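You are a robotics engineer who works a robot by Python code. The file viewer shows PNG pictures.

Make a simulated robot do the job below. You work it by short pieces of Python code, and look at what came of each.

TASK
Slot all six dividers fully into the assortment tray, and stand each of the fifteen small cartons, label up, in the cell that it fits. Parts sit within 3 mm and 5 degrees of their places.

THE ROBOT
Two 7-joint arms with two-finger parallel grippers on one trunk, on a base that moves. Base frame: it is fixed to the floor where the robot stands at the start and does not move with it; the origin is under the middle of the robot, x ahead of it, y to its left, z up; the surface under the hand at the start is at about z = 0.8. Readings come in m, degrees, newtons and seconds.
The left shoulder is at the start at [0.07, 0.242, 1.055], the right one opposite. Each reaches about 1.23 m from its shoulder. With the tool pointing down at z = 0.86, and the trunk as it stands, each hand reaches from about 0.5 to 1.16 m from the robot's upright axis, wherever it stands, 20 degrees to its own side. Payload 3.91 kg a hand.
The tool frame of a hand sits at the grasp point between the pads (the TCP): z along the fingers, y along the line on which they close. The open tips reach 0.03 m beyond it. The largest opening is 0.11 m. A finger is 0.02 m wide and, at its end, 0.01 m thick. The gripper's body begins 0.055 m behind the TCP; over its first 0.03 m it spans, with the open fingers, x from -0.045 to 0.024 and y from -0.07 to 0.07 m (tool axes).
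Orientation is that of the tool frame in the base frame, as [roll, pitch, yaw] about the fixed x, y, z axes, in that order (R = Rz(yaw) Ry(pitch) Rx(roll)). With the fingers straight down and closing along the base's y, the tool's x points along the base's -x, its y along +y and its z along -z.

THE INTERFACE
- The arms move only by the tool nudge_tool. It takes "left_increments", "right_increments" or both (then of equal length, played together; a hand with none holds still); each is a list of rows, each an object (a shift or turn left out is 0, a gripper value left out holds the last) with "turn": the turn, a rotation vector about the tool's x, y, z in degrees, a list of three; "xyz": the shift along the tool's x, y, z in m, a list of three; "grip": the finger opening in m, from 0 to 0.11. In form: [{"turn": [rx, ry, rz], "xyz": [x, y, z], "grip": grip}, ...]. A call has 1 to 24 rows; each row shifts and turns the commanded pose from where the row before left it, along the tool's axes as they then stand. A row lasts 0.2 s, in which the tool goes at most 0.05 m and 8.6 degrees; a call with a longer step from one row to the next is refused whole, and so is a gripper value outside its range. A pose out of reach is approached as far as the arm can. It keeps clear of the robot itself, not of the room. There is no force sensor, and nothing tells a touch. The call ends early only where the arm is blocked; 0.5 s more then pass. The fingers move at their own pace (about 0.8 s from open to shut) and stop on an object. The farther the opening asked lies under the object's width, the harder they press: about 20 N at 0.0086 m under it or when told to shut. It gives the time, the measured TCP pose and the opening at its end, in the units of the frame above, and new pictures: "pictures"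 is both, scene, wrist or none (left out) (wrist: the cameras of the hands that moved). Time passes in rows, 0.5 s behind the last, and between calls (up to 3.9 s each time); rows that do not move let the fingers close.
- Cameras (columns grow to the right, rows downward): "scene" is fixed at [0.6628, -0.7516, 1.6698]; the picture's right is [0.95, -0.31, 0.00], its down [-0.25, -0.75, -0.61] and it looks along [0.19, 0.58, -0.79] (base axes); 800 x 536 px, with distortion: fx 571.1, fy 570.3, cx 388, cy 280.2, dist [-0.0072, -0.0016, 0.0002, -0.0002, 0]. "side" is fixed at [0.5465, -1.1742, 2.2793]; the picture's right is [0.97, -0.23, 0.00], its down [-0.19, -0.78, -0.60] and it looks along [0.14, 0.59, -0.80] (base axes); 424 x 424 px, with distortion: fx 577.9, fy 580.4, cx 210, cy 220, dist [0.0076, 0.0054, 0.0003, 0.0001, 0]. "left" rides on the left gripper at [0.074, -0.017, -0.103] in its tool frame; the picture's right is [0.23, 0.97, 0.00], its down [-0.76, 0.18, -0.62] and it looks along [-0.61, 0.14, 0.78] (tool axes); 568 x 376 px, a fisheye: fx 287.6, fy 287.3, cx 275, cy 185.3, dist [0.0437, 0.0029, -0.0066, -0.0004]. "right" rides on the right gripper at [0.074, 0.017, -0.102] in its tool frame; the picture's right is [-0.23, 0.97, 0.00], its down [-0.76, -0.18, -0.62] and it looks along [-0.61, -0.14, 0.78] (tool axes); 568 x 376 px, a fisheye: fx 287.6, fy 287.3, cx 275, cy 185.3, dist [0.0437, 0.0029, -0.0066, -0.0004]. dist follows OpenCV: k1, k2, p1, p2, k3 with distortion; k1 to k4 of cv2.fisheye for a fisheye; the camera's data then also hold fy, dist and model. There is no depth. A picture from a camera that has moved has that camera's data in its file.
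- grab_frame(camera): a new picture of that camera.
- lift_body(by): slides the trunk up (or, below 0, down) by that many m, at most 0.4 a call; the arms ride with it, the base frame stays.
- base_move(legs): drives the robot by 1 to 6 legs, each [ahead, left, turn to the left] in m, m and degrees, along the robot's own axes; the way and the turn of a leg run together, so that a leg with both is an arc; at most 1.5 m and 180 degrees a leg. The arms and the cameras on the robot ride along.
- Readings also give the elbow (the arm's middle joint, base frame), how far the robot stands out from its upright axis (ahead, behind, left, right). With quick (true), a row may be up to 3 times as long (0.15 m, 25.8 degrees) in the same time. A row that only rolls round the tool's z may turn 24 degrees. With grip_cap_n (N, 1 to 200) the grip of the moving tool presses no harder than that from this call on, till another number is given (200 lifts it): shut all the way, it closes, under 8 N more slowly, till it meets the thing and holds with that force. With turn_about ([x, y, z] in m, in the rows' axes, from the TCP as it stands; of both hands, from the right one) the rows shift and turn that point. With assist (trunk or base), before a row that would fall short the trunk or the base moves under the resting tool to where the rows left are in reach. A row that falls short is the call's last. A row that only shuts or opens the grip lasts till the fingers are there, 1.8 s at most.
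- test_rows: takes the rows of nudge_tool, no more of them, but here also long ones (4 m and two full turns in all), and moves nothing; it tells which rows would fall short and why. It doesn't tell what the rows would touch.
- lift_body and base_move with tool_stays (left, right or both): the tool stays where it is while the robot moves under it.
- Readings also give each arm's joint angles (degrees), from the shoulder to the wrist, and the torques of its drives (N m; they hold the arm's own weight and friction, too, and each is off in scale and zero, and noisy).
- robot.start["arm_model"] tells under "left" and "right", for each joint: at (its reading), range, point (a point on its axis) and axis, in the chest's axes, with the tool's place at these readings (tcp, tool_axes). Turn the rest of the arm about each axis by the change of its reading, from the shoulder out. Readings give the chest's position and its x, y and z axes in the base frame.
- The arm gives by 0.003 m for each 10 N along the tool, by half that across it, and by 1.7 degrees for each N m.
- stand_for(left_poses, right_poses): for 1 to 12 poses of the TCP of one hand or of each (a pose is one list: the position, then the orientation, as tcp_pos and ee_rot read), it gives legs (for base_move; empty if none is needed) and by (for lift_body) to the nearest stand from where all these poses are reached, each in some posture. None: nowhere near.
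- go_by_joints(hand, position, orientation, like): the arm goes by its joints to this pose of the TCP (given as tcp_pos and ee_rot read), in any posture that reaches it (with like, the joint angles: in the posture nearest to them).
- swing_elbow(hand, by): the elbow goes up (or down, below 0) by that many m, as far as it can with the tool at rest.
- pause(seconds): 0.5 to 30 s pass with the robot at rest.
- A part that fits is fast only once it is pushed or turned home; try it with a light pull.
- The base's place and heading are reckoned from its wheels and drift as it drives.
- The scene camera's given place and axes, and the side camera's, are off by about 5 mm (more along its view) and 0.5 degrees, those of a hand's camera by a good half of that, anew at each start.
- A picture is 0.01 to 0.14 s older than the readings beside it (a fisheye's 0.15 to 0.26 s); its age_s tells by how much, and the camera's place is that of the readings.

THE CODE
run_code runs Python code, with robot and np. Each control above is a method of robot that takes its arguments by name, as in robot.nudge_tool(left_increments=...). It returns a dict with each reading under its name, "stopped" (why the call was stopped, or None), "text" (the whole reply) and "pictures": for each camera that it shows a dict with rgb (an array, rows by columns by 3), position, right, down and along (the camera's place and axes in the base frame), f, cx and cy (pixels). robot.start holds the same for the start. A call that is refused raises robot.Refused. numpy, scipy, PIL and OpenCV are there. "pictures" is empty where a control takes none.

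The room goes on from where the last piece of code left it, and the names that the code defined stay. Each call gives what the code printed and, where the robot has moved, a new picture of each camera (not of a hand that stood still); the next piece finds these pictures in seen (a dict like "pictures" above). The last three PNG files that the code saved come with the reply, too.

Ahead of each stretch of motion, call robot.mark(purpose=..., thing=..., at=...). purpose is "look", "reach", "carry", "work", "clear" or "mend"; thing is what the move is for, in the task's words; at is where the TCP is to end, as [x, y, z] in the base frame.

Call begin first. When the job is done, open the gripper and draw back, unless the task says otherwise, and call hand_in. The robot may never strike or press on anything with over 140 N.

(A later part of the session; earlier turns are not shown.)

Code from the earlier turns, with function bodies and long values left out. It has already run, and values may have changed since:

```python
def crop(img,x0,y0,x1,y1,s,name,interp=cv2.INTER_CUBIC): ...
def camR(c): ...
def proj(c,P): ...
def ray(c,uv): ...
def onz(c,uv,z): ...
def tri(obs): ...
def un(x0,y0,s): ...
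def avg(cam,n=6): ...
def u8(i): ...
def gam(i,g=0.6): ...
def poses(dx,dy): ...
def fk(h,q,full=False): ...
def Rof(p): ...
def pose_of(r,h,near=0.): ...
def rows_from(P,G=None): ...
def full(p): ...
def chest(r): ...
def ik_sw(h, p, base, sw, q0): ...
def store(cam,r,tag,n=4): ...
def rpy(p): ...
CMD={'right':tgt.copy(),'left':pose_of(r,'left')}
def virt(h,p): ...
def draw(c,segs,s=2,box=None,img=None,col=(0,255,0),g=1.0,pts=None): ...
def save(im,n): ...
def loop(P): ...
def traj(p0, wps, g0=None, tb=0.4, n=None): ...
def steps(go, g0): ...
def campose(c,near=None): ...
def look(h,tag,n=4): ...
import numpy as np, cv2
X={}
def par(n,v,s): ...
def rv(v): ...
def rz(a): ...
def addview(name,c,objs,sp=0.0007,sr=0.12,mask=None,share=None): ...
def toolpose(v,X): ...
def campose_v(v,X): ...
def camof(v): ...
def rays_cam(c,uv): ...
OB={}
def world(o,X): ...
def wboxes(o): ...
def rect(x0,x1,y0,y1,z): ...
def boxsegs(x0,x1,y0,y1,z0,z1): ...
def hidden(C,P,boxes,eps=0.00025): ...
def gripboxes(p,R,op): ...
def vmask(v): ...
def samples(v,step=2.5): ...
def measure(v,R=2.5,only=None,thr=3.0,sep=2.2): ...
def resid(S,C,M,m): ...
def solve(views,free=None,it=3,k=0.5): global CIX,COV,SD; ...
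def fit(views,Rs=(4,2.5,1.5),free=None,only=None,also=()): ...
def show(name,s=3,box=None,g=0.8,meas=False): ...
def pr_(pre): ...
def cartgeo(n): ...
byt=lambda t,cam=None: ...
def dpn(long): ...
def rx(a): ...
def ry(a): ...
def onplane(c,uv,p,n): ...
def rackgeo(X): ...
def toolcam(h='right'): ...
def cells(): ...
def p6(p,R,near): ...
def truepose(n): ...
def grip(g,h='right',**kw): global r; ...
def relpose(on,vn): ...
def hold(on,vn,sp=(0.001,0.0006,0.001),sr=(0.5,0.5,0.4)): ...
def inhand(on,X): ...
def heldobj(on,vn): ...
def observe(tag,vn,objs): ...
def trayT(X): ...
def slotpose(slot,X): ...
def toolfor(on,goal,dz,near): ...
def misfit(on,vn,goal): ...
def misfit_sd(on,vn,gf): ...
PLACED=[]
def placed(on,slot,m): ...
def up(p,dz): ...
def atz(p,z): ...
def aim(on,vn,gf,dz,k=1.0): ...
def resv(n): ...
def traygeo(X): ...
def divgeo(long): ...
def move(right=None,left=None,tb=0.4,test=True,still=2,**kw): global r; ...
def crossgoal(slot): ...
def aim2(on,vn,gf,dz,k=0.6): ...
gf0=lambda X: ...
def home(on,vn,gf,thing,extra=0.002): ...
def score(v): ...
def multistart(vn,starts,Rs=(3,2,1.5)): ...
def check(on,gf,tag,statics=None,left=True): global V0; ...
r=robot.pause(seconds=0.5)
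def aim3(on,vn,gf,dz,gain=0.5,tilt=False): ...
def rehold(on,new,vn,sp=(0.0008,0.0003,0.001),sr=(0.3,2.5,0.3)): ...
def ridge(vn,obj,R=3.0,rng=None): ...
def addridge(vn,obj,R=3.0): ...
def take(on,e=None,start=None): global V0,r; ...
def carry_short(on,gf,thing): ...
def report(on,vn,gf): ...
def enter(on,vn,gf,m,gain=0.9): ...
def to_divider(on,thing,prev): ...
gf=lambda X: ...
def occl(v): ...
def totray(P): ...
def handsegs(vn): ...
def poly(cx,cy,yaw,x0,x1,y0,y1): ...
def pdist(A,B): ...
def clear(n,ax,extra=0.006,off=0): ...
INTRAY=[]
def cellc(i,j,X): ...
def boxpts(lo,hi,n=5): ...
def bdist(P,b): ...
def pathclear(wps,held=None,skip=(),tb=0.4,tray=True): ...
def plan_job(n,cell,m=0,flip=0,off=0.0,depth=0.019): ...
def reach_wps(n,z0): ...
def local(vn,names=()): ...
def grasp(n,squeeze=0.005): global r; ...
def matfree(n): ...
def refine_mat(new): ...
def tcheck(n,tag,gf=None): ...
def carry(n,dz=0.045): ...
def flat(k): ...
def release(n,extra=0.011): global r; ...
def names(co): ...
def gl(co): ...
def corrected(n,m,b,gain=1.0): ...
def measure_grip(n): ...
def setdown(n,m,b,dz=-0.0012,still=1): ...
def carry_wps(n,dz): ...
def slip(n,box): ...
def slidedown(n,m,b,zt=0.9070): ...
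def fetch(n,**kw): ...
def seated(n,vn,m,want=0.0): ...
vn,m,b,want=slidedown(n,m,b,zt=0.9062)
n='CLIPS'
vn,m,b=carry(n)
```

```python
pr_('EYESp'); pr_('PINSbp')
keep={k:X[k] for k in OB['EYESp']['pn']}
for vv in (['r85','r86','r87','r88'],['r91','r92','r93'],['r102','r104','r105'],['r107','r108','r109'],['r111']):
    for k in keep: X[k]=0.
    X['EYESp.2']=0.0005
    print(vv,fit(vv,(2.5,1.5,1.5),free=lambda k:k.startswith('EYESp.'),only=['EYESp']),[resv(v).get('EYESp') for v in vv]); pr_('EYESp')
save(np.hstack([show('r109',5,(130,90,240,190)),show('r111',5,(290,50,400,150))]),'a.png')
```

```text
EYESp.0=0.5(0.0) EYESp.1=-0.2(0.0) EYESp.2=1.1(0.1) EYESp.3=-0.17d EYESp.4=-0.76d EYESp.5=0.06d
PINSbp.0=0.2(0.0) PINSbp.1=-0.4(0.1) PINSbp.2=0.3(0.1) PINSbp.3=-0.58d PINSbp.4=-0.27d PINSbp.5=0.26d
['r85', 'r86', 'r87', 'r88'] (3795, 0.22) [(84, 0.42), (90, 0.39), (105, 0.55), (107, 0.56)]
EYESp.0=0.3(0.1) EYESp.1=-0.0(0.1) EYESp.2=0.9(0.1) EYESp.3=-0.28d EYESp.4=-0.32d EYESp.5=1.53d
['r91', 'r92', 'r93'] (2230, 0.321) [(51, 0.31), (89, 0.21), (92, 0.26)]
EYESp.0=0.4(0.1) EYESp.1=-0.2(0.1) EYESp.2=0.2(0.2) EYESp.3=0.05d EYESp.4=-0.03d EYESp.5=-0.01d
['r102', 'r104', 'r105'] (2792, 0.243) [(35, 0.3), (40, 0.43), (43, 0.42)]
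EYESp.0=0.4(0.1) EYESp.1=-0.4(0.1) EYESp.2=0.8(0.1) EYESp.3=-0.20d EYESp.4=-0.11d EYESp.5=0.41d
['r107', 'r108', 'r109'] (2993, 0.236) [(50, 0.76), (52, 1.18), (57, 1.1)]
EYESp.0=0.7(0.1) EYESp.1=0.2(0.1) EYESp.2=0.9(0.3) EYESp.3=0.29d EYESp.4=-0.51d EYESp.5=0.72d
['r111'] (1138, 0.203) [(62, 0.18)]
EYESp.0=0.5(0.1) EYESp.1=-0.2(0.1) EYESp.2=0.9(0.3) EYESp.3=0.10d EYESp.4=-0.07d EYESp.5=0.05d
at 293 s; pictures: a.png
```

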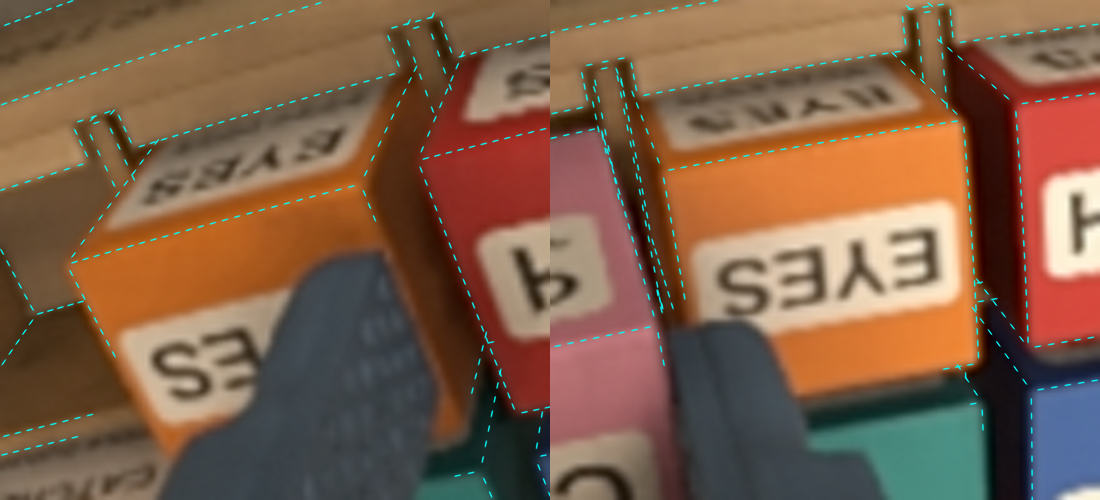

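```python
OFFS=np.array([-0.0008,0.0011]); m[5]*=0.6
vn,m,b,want=slidedown(n,m,b,zt=0.9062)
if seated(n,vn,m,want=want): vn=release(n)
save(show(vn,2.5,(0,0,568,260)),'a.png')
```

```text
dz 0.012568506814763403
right 6 rows; cmd [ 1.0485 -0.107   0.9062  3.1558  0.3159  0.0467] err [-1.1  1.6 -0.6  0.  -0.2  0.3] open 0.0455 q [82.9, 22.4, -87.5, 84.9, 83.4, -88.9, 41.6] tq [53.37, -0.24, 20.42, 0.86]
CLIPSdown cam-implied minus cmd [-2.31  2.09 -0.51  0.11 -0.16  0.24] reading minus cmd [-1.1  1.6 -0.6  0.  -0.2  0.3]
starts [2699, 2688, 2688, 1250, 886]
r112 (7655, 0.228) {'tray': (438, 0.19), 'TACKSap': (79, 0.22), 'PINSbp': (47, 0.41), 'EYESp': (67, 0.11), 'PINSap': (82, 0.19), 'KNOBSp': (73, 0.16), 'HASPSp': (118, 0.1), 'CLIPS@r112': (88, 0.24)}
true-cmd [-1.22  1.82  2.18  0.12 -0.09  0.53]
misfit [-1.12 -0.07 14.96 -0.02 -0.17  0.12] sd [0.09 0.06 0.15 0.11 0.09 0.12] bottom u,v [-0.92 -0.1 ]
HCLIPS.0=1.3(0.1) HCLIPS.3=0.25d HCLIPS.1=0.1(0.0) HCLIPS.4=-0.75d HCLIPS.2=-1.5(0.1) HCLIPS.5=-0.37d
seated True
CLIPSreleased cam-implied minus cmd [-2.42  2.77 -0.14  0.07 -0.24  0.36] reading minus cmd [-1.2  1.4 -0.6  0.  -0.3  0.4]
starts [2780, 2779, 2048, 1632, 1348]
r113 (7353, 0.216) {'tray': (444, 0.17), 'TACKSap': (77, 0.24), 'PINSbp': (50, 0.4), 'EYESp': (60, 0.13), 'PINSap': (85, 0.18), 'KNOBSp': (61, 0.14), 'CATCHESp': (48, 0.17), 'HASPSp': (121, 0.12), 'CLIPSp': (90, 0.33)}
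true-cmd [-0.81  2.1  -0.42  0.15 -0.23  0.55]
CLIPSp.0=0.0(0.2) CLIPSp.1=0.3(0.1) CLIPSp.2=0.7(0.3) CLIPSp.3=0.06d CLIPSp.4=-0.30d CLIPSp.5=0.06d
at 296 s; pictures: scene, right, side, a.png
```

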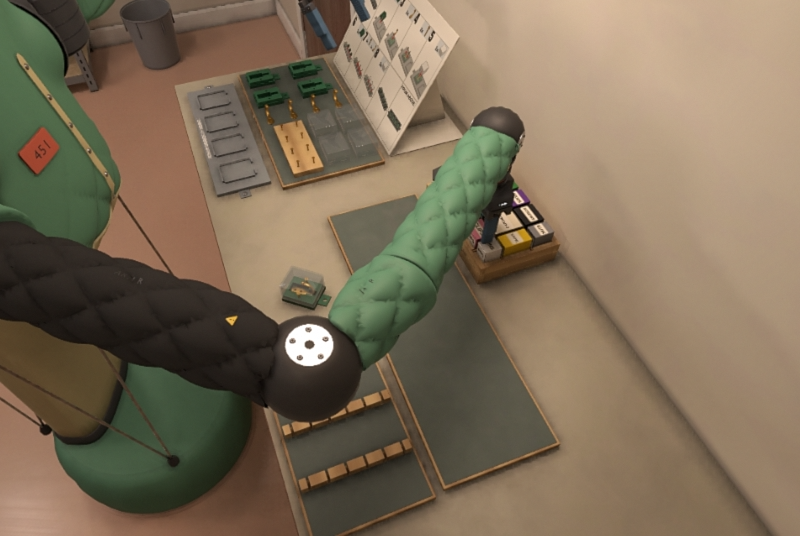

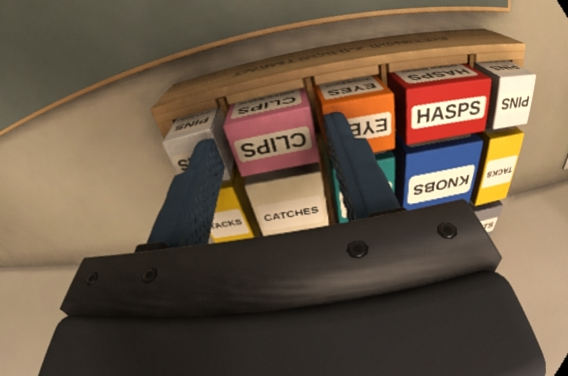

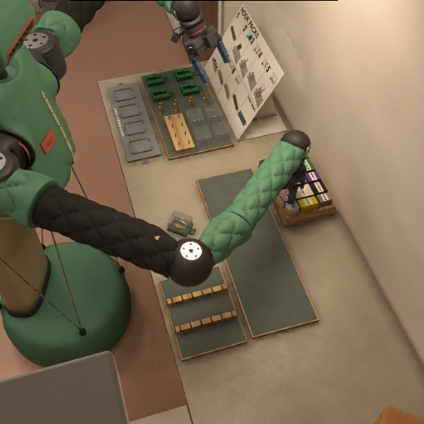

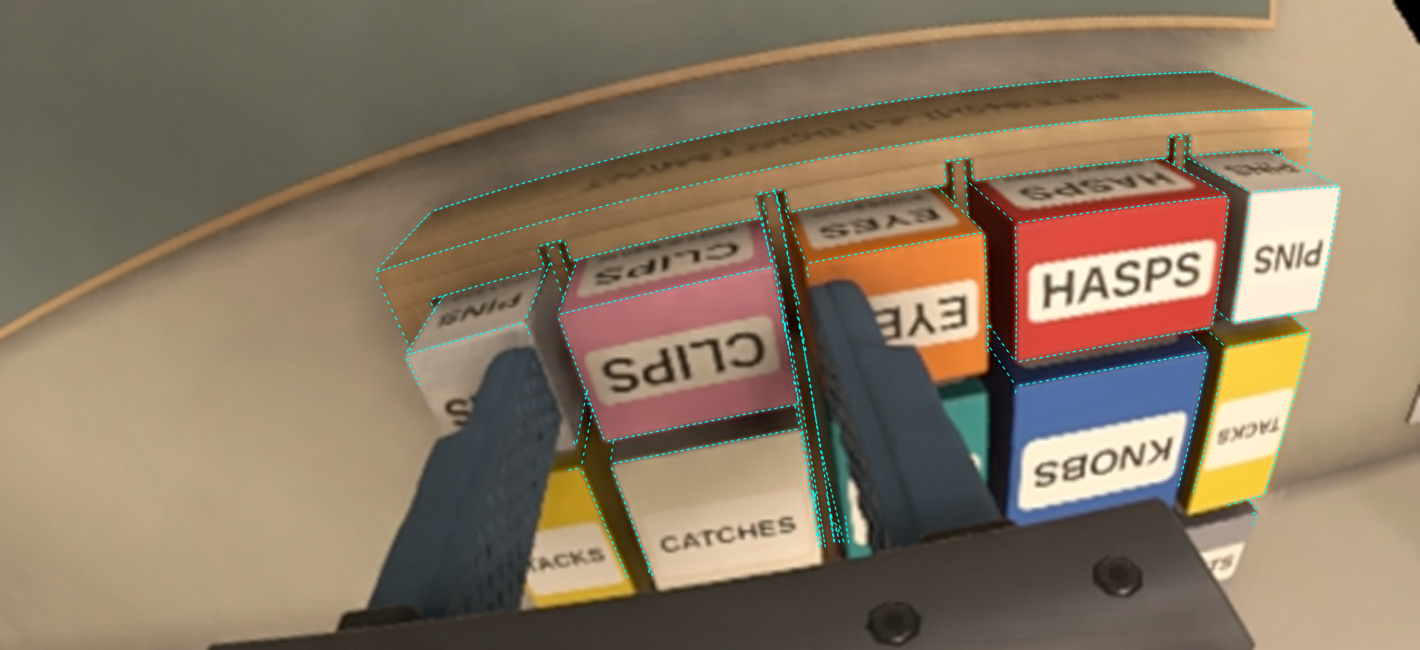

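```python
p=CMD['right'].copy(); fin=np.array([0.88,-0.12,1.03,12.,0.,-24.])
wp=[dict(p=up(p,0.03),v=0.13),dict(p=up(p,0.05)+np.array([-0.015,0,0,0,0,0]),v=0.15),dict(p=fin,g=0.11,v=0.2)]
print({k:float(v) for k,v in pathclear(wp).items()})
robot.mark(purpose='clear',thing='assortment tray',at=[float(v) for v in fin[:3]])
move(right=wp,still=2)
vn=tcheck(None,'final')
for k in INTRAY: pr_(k)
save(show(vn,3,(120,0,480,260)),'a.png')
cl_=robot.grab_frame(camera='left')['pictures']['left']; cs_=robot.grab_frame(camera='scene')['pictures']['scene']
save(cl_['rgb'],'l.png'); save(cv2.resize(np.ascontiguousarray(cs_['rgb'][140:300,400:590]),None,fx=5,fy=5,interpolation=cv2.INTER_CUBIC),'s.png')
```

```text
{'EYESp': 2.2, 'PINSbp': 2.4, 'CLIPSp': 3.9, 'TACKSbp': 14.1, 'HINGESp': 14.2, 'CATCHESp': 15.1}
right 9 rows; cmd [  0.88  -0.12   1.03  12.     0.   -24.  ] err [-1.9  2.1 -0.9  0.2 -0.   0.4] open 0.1101 q [86.6, 41.4, -82.3, 121.8, 72.1, -80.7, 51.0] tq [42.23, 0.02, 19.11, -1.07]
final cam-implied minus cmd [-3.45  1.5   1.    0.24 -0.05  0.39] reading minus cmd [-1.9  2.1 -0.9  0.2 -0.   0.4]
starts [1658, 1656, 1650, 1649, 1649]
r114 (6851, 0.21) {'tray': (253, 0.21), 'TACKSbp': (29, 0.21), 'PINSbp': (30, 0.28), 'EYESp': (28, 0.18), 'KNOBSp': (27, 0.43), 'HASPSp': (41, 0.42), 'CLIPSp': (28, 0.13)}
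true-cmd [-1.56  2.42  0.62  0.19  0.02  0.45]
NUTSbp.0=1.0(0.4) NUTSbp.1=0.5(0.2) NUTSbp.2=0.3(0.4) NUTSbp.3=0.05d NUTSbp.4=0.02d NUTSbp.5=1.37d
STUDSp.0=0.5(0.4) STUDSp.1=-0.2(0.2) STUDSp.2=0.1(0.3) STUDSp.3=-0.01d STUDSp.4=0.01d STUDSp.5=0.44d
NUTSap.0=0.7(0.2) NUTSap.1=0.1(0.2) NUTSap.2=-0.1(0.2) NUTSap.3=-0.02d NUTSap.4=-0.01d NUTSap.5=-1.05d
TACKSbp.0=-0.2(0.1) TACKSbp.1=-0.9(0.1) TACKSbp.2=0.6(0.1) TACKSbp.3=0.06d TACKSbp.4=-0.16d TACKSbp.5=0.11d
HINGESp.0=0.3(0.1) HINGESp.1=0.2(0.1) HINGESp.2=0.8(0.1) HINGESp.3=0.04d HINGESp.4=-0.14d HINGESp.5=0.27d
TACKSap.0=-0.1(0.1) TACKSap.1=-0.2(0.1) TACKSap.2=0.4(0.1) TACKSap.3=-0.09d TACKSap.4=-0.09d TACKSap.5=0.25d
PINSbp.0=0.1(0.0) PINSbp.1=-0.2(0.1) PINSbp.2=0.5(0.1) PINSbp.3=-0.39d PINSbp.4=-0.47d PINSbp.5=0.64d
EYESp.0=0.7(0.0) EYESp.1=-0.1(0.0) EYESp.2=0.5(0.1) EYESp.3=0.46d EYESp.4=-0.72d EYESp.5=0.45d
PINSap.0=0.3(0.0) PINSap.1=-0.7(0.0) PINSap.2=0.6(0.1) PINSap.3=0.45d PINSap.4=0.29d PINSap.5=-0.57d
KNOBSp.0=-0.3(0.1) KNOBSp.1=0.0(0.0) KNOBSp.2=0.9(0.1) KNOBSp.3=0.17d KNOBSp.4=-0.02d KNOBSp.5=-0.16d
CATCHESp.0=0.4(0.1) CATCHESp.1=-0.7(0.1) CATCHESp.2=0.8(0.1) CATCHESp.3=-0.00d CATCHESp.4=-0.30d CATCHESp.5=-0.46d
SCREWSp.0=0.3(0.4) SCREWSp.1=0.2(0.2) SCREWSp.2=0.1(0.4) SCREWSp.3=-0.02d SCREWSp.4=0.01d SCREWSp.5=1.11d
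HOOKSp.0=0.1(0.1) HOOKSp.1=1.9(0.2) HOOKSp.2=0.8(0.2) HOOKSp.3=0.09d HOOKSp.4=-0.04d HOOKSp.5=0.95d
HASPSp.0=-0.6(0.0) HASPSp.1=-0.2(0.0) HASPSp.2=0.8(0.1) HASPSp.3=0.19d HASPSp.4=-0.08d HASPSp.5=0.32d
CLIPSp.0=0.0(0.1) CLIPSp.1=0.3(0.1) CLIPSp.2=0.6(0.2) CLIPSp.3=0.06d CLIPSp.4=-0.34d CLIPSp.5=0.05d
at 298 s; pictures: scene, right, side, a.png, l.png, s.png
```

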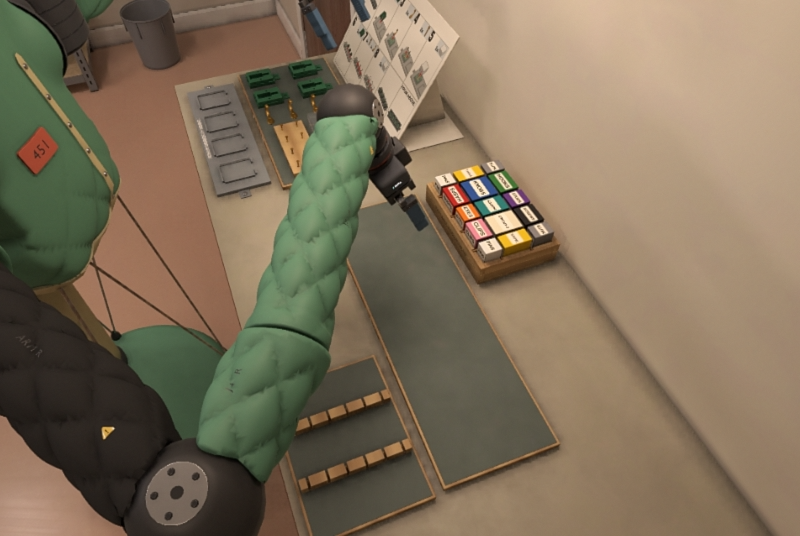

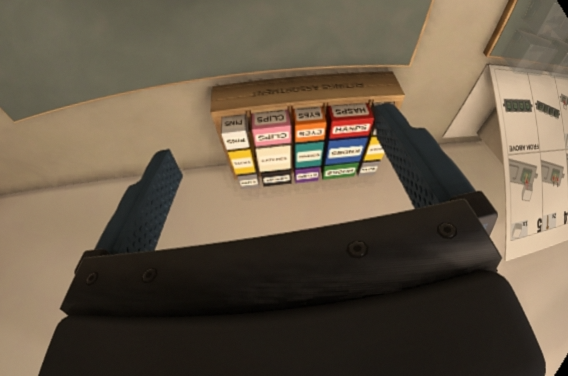

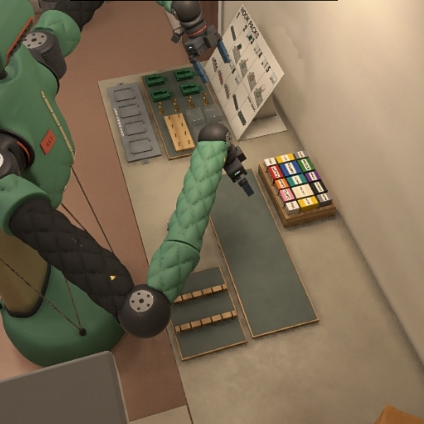

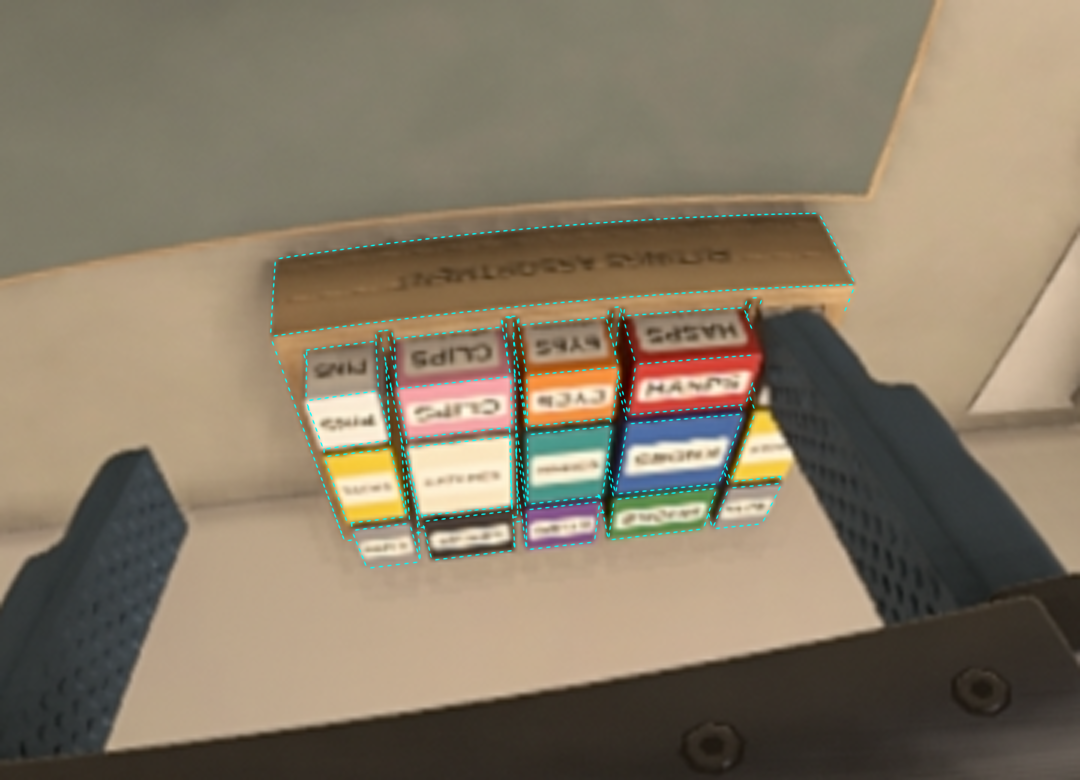

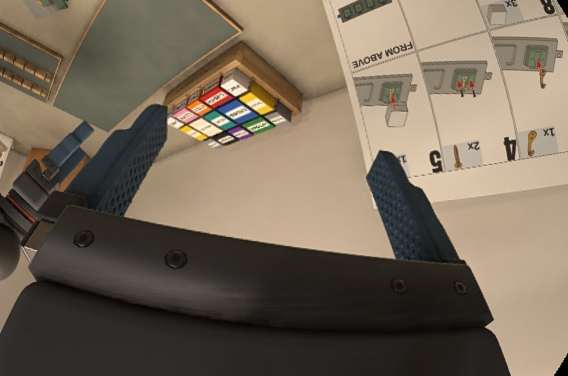

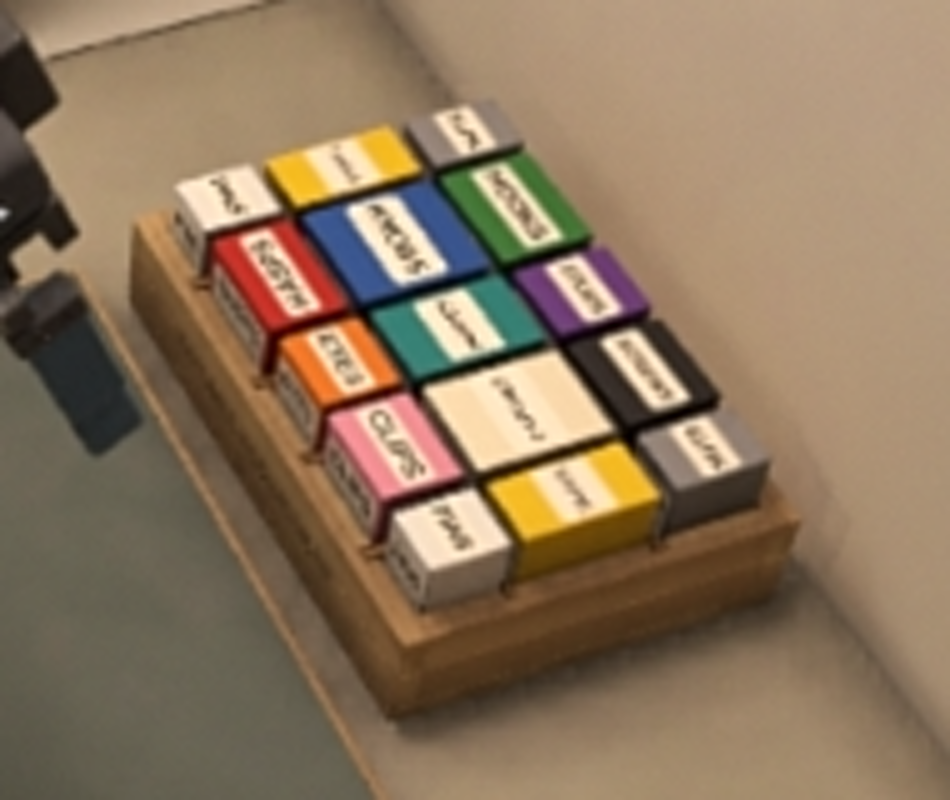

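```python
vv=['r95','r97','r99','r101','r103','r105','r107','r109','r111','r113','r114']
print(fit(vv,(1.5,1.5),free=lambda k:k.split('.')[0] in PLACED,only=PLACED))
for k in PLACED: pr_(k)
a0=robot.start['pictures']['scene']['rgb']; a1=cs_['rgb']
save(np.vstack([a0[:,130:620],a1[:,130:620]]).reshape(2,536,490,3).transpose(1,0,2,3).reshape(536,980,3),'cmp.png')
```

```text
(10144, 0.273)
L1p.0=-0.4(0.3) L1p.1=0.6(0.2) L1p.2=0.0(0.7) L1p.3=-0.06d L1p.4=-0.45d L1p.5=0.13d
L2p.0=-0.1(0.1) L2p.1=0.0(0.0) L2p.2=-0.2(0.2) L2p.3=0.19d L2p.4=-0.31d L2p.5=0.06d
S4p.0=-0.5(0.2) S4p.1=-0.1(0.1) S4p.2=-0.5(0.2) S4p.3=-0.16d S4p.4=0.10d S4p.5=-0.06d
S3p.0=-0.3(0.3) S3p.1=-0.2(0.1) S3p.2=-0.2(0.2) S3p.3=0.04d S3p.4=-0.10d S3p.5=0.15d
S2p.0=-0.3(0.2) S2p.1=0.3(0.1) S2p.2=-0.1(0.2) S2p.3=0.18d S2p.4=0.15d S2p.5=0.07d
S1p.0=0.6(0.2) S1p.1=-0.1(0.1) S1p.2=0.1(0.2) S1p.3=-0.02d S1p.4=-0.02d S1p.5=-0.27d
at 298 s; pictures: cmp.png
```

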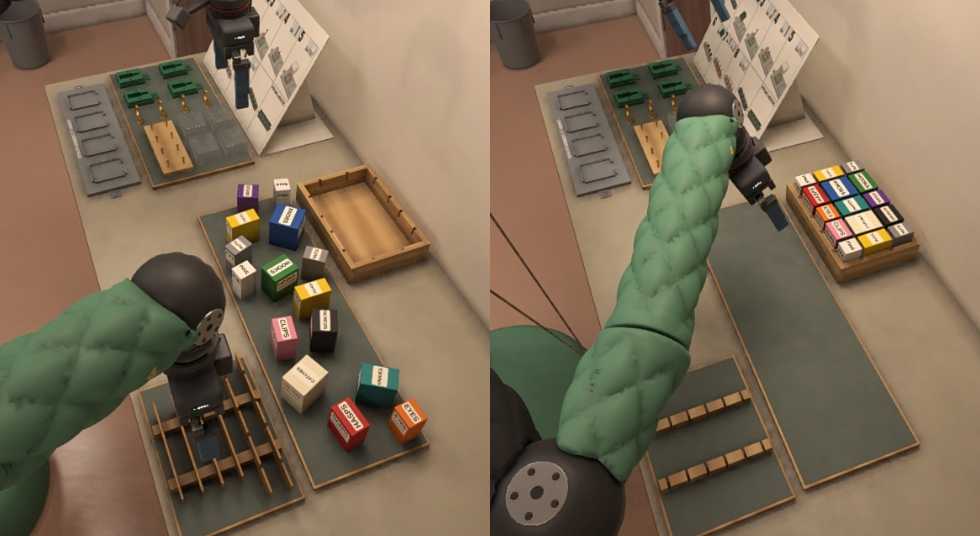

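Request:
hand_in()

```text
Handed in.
```

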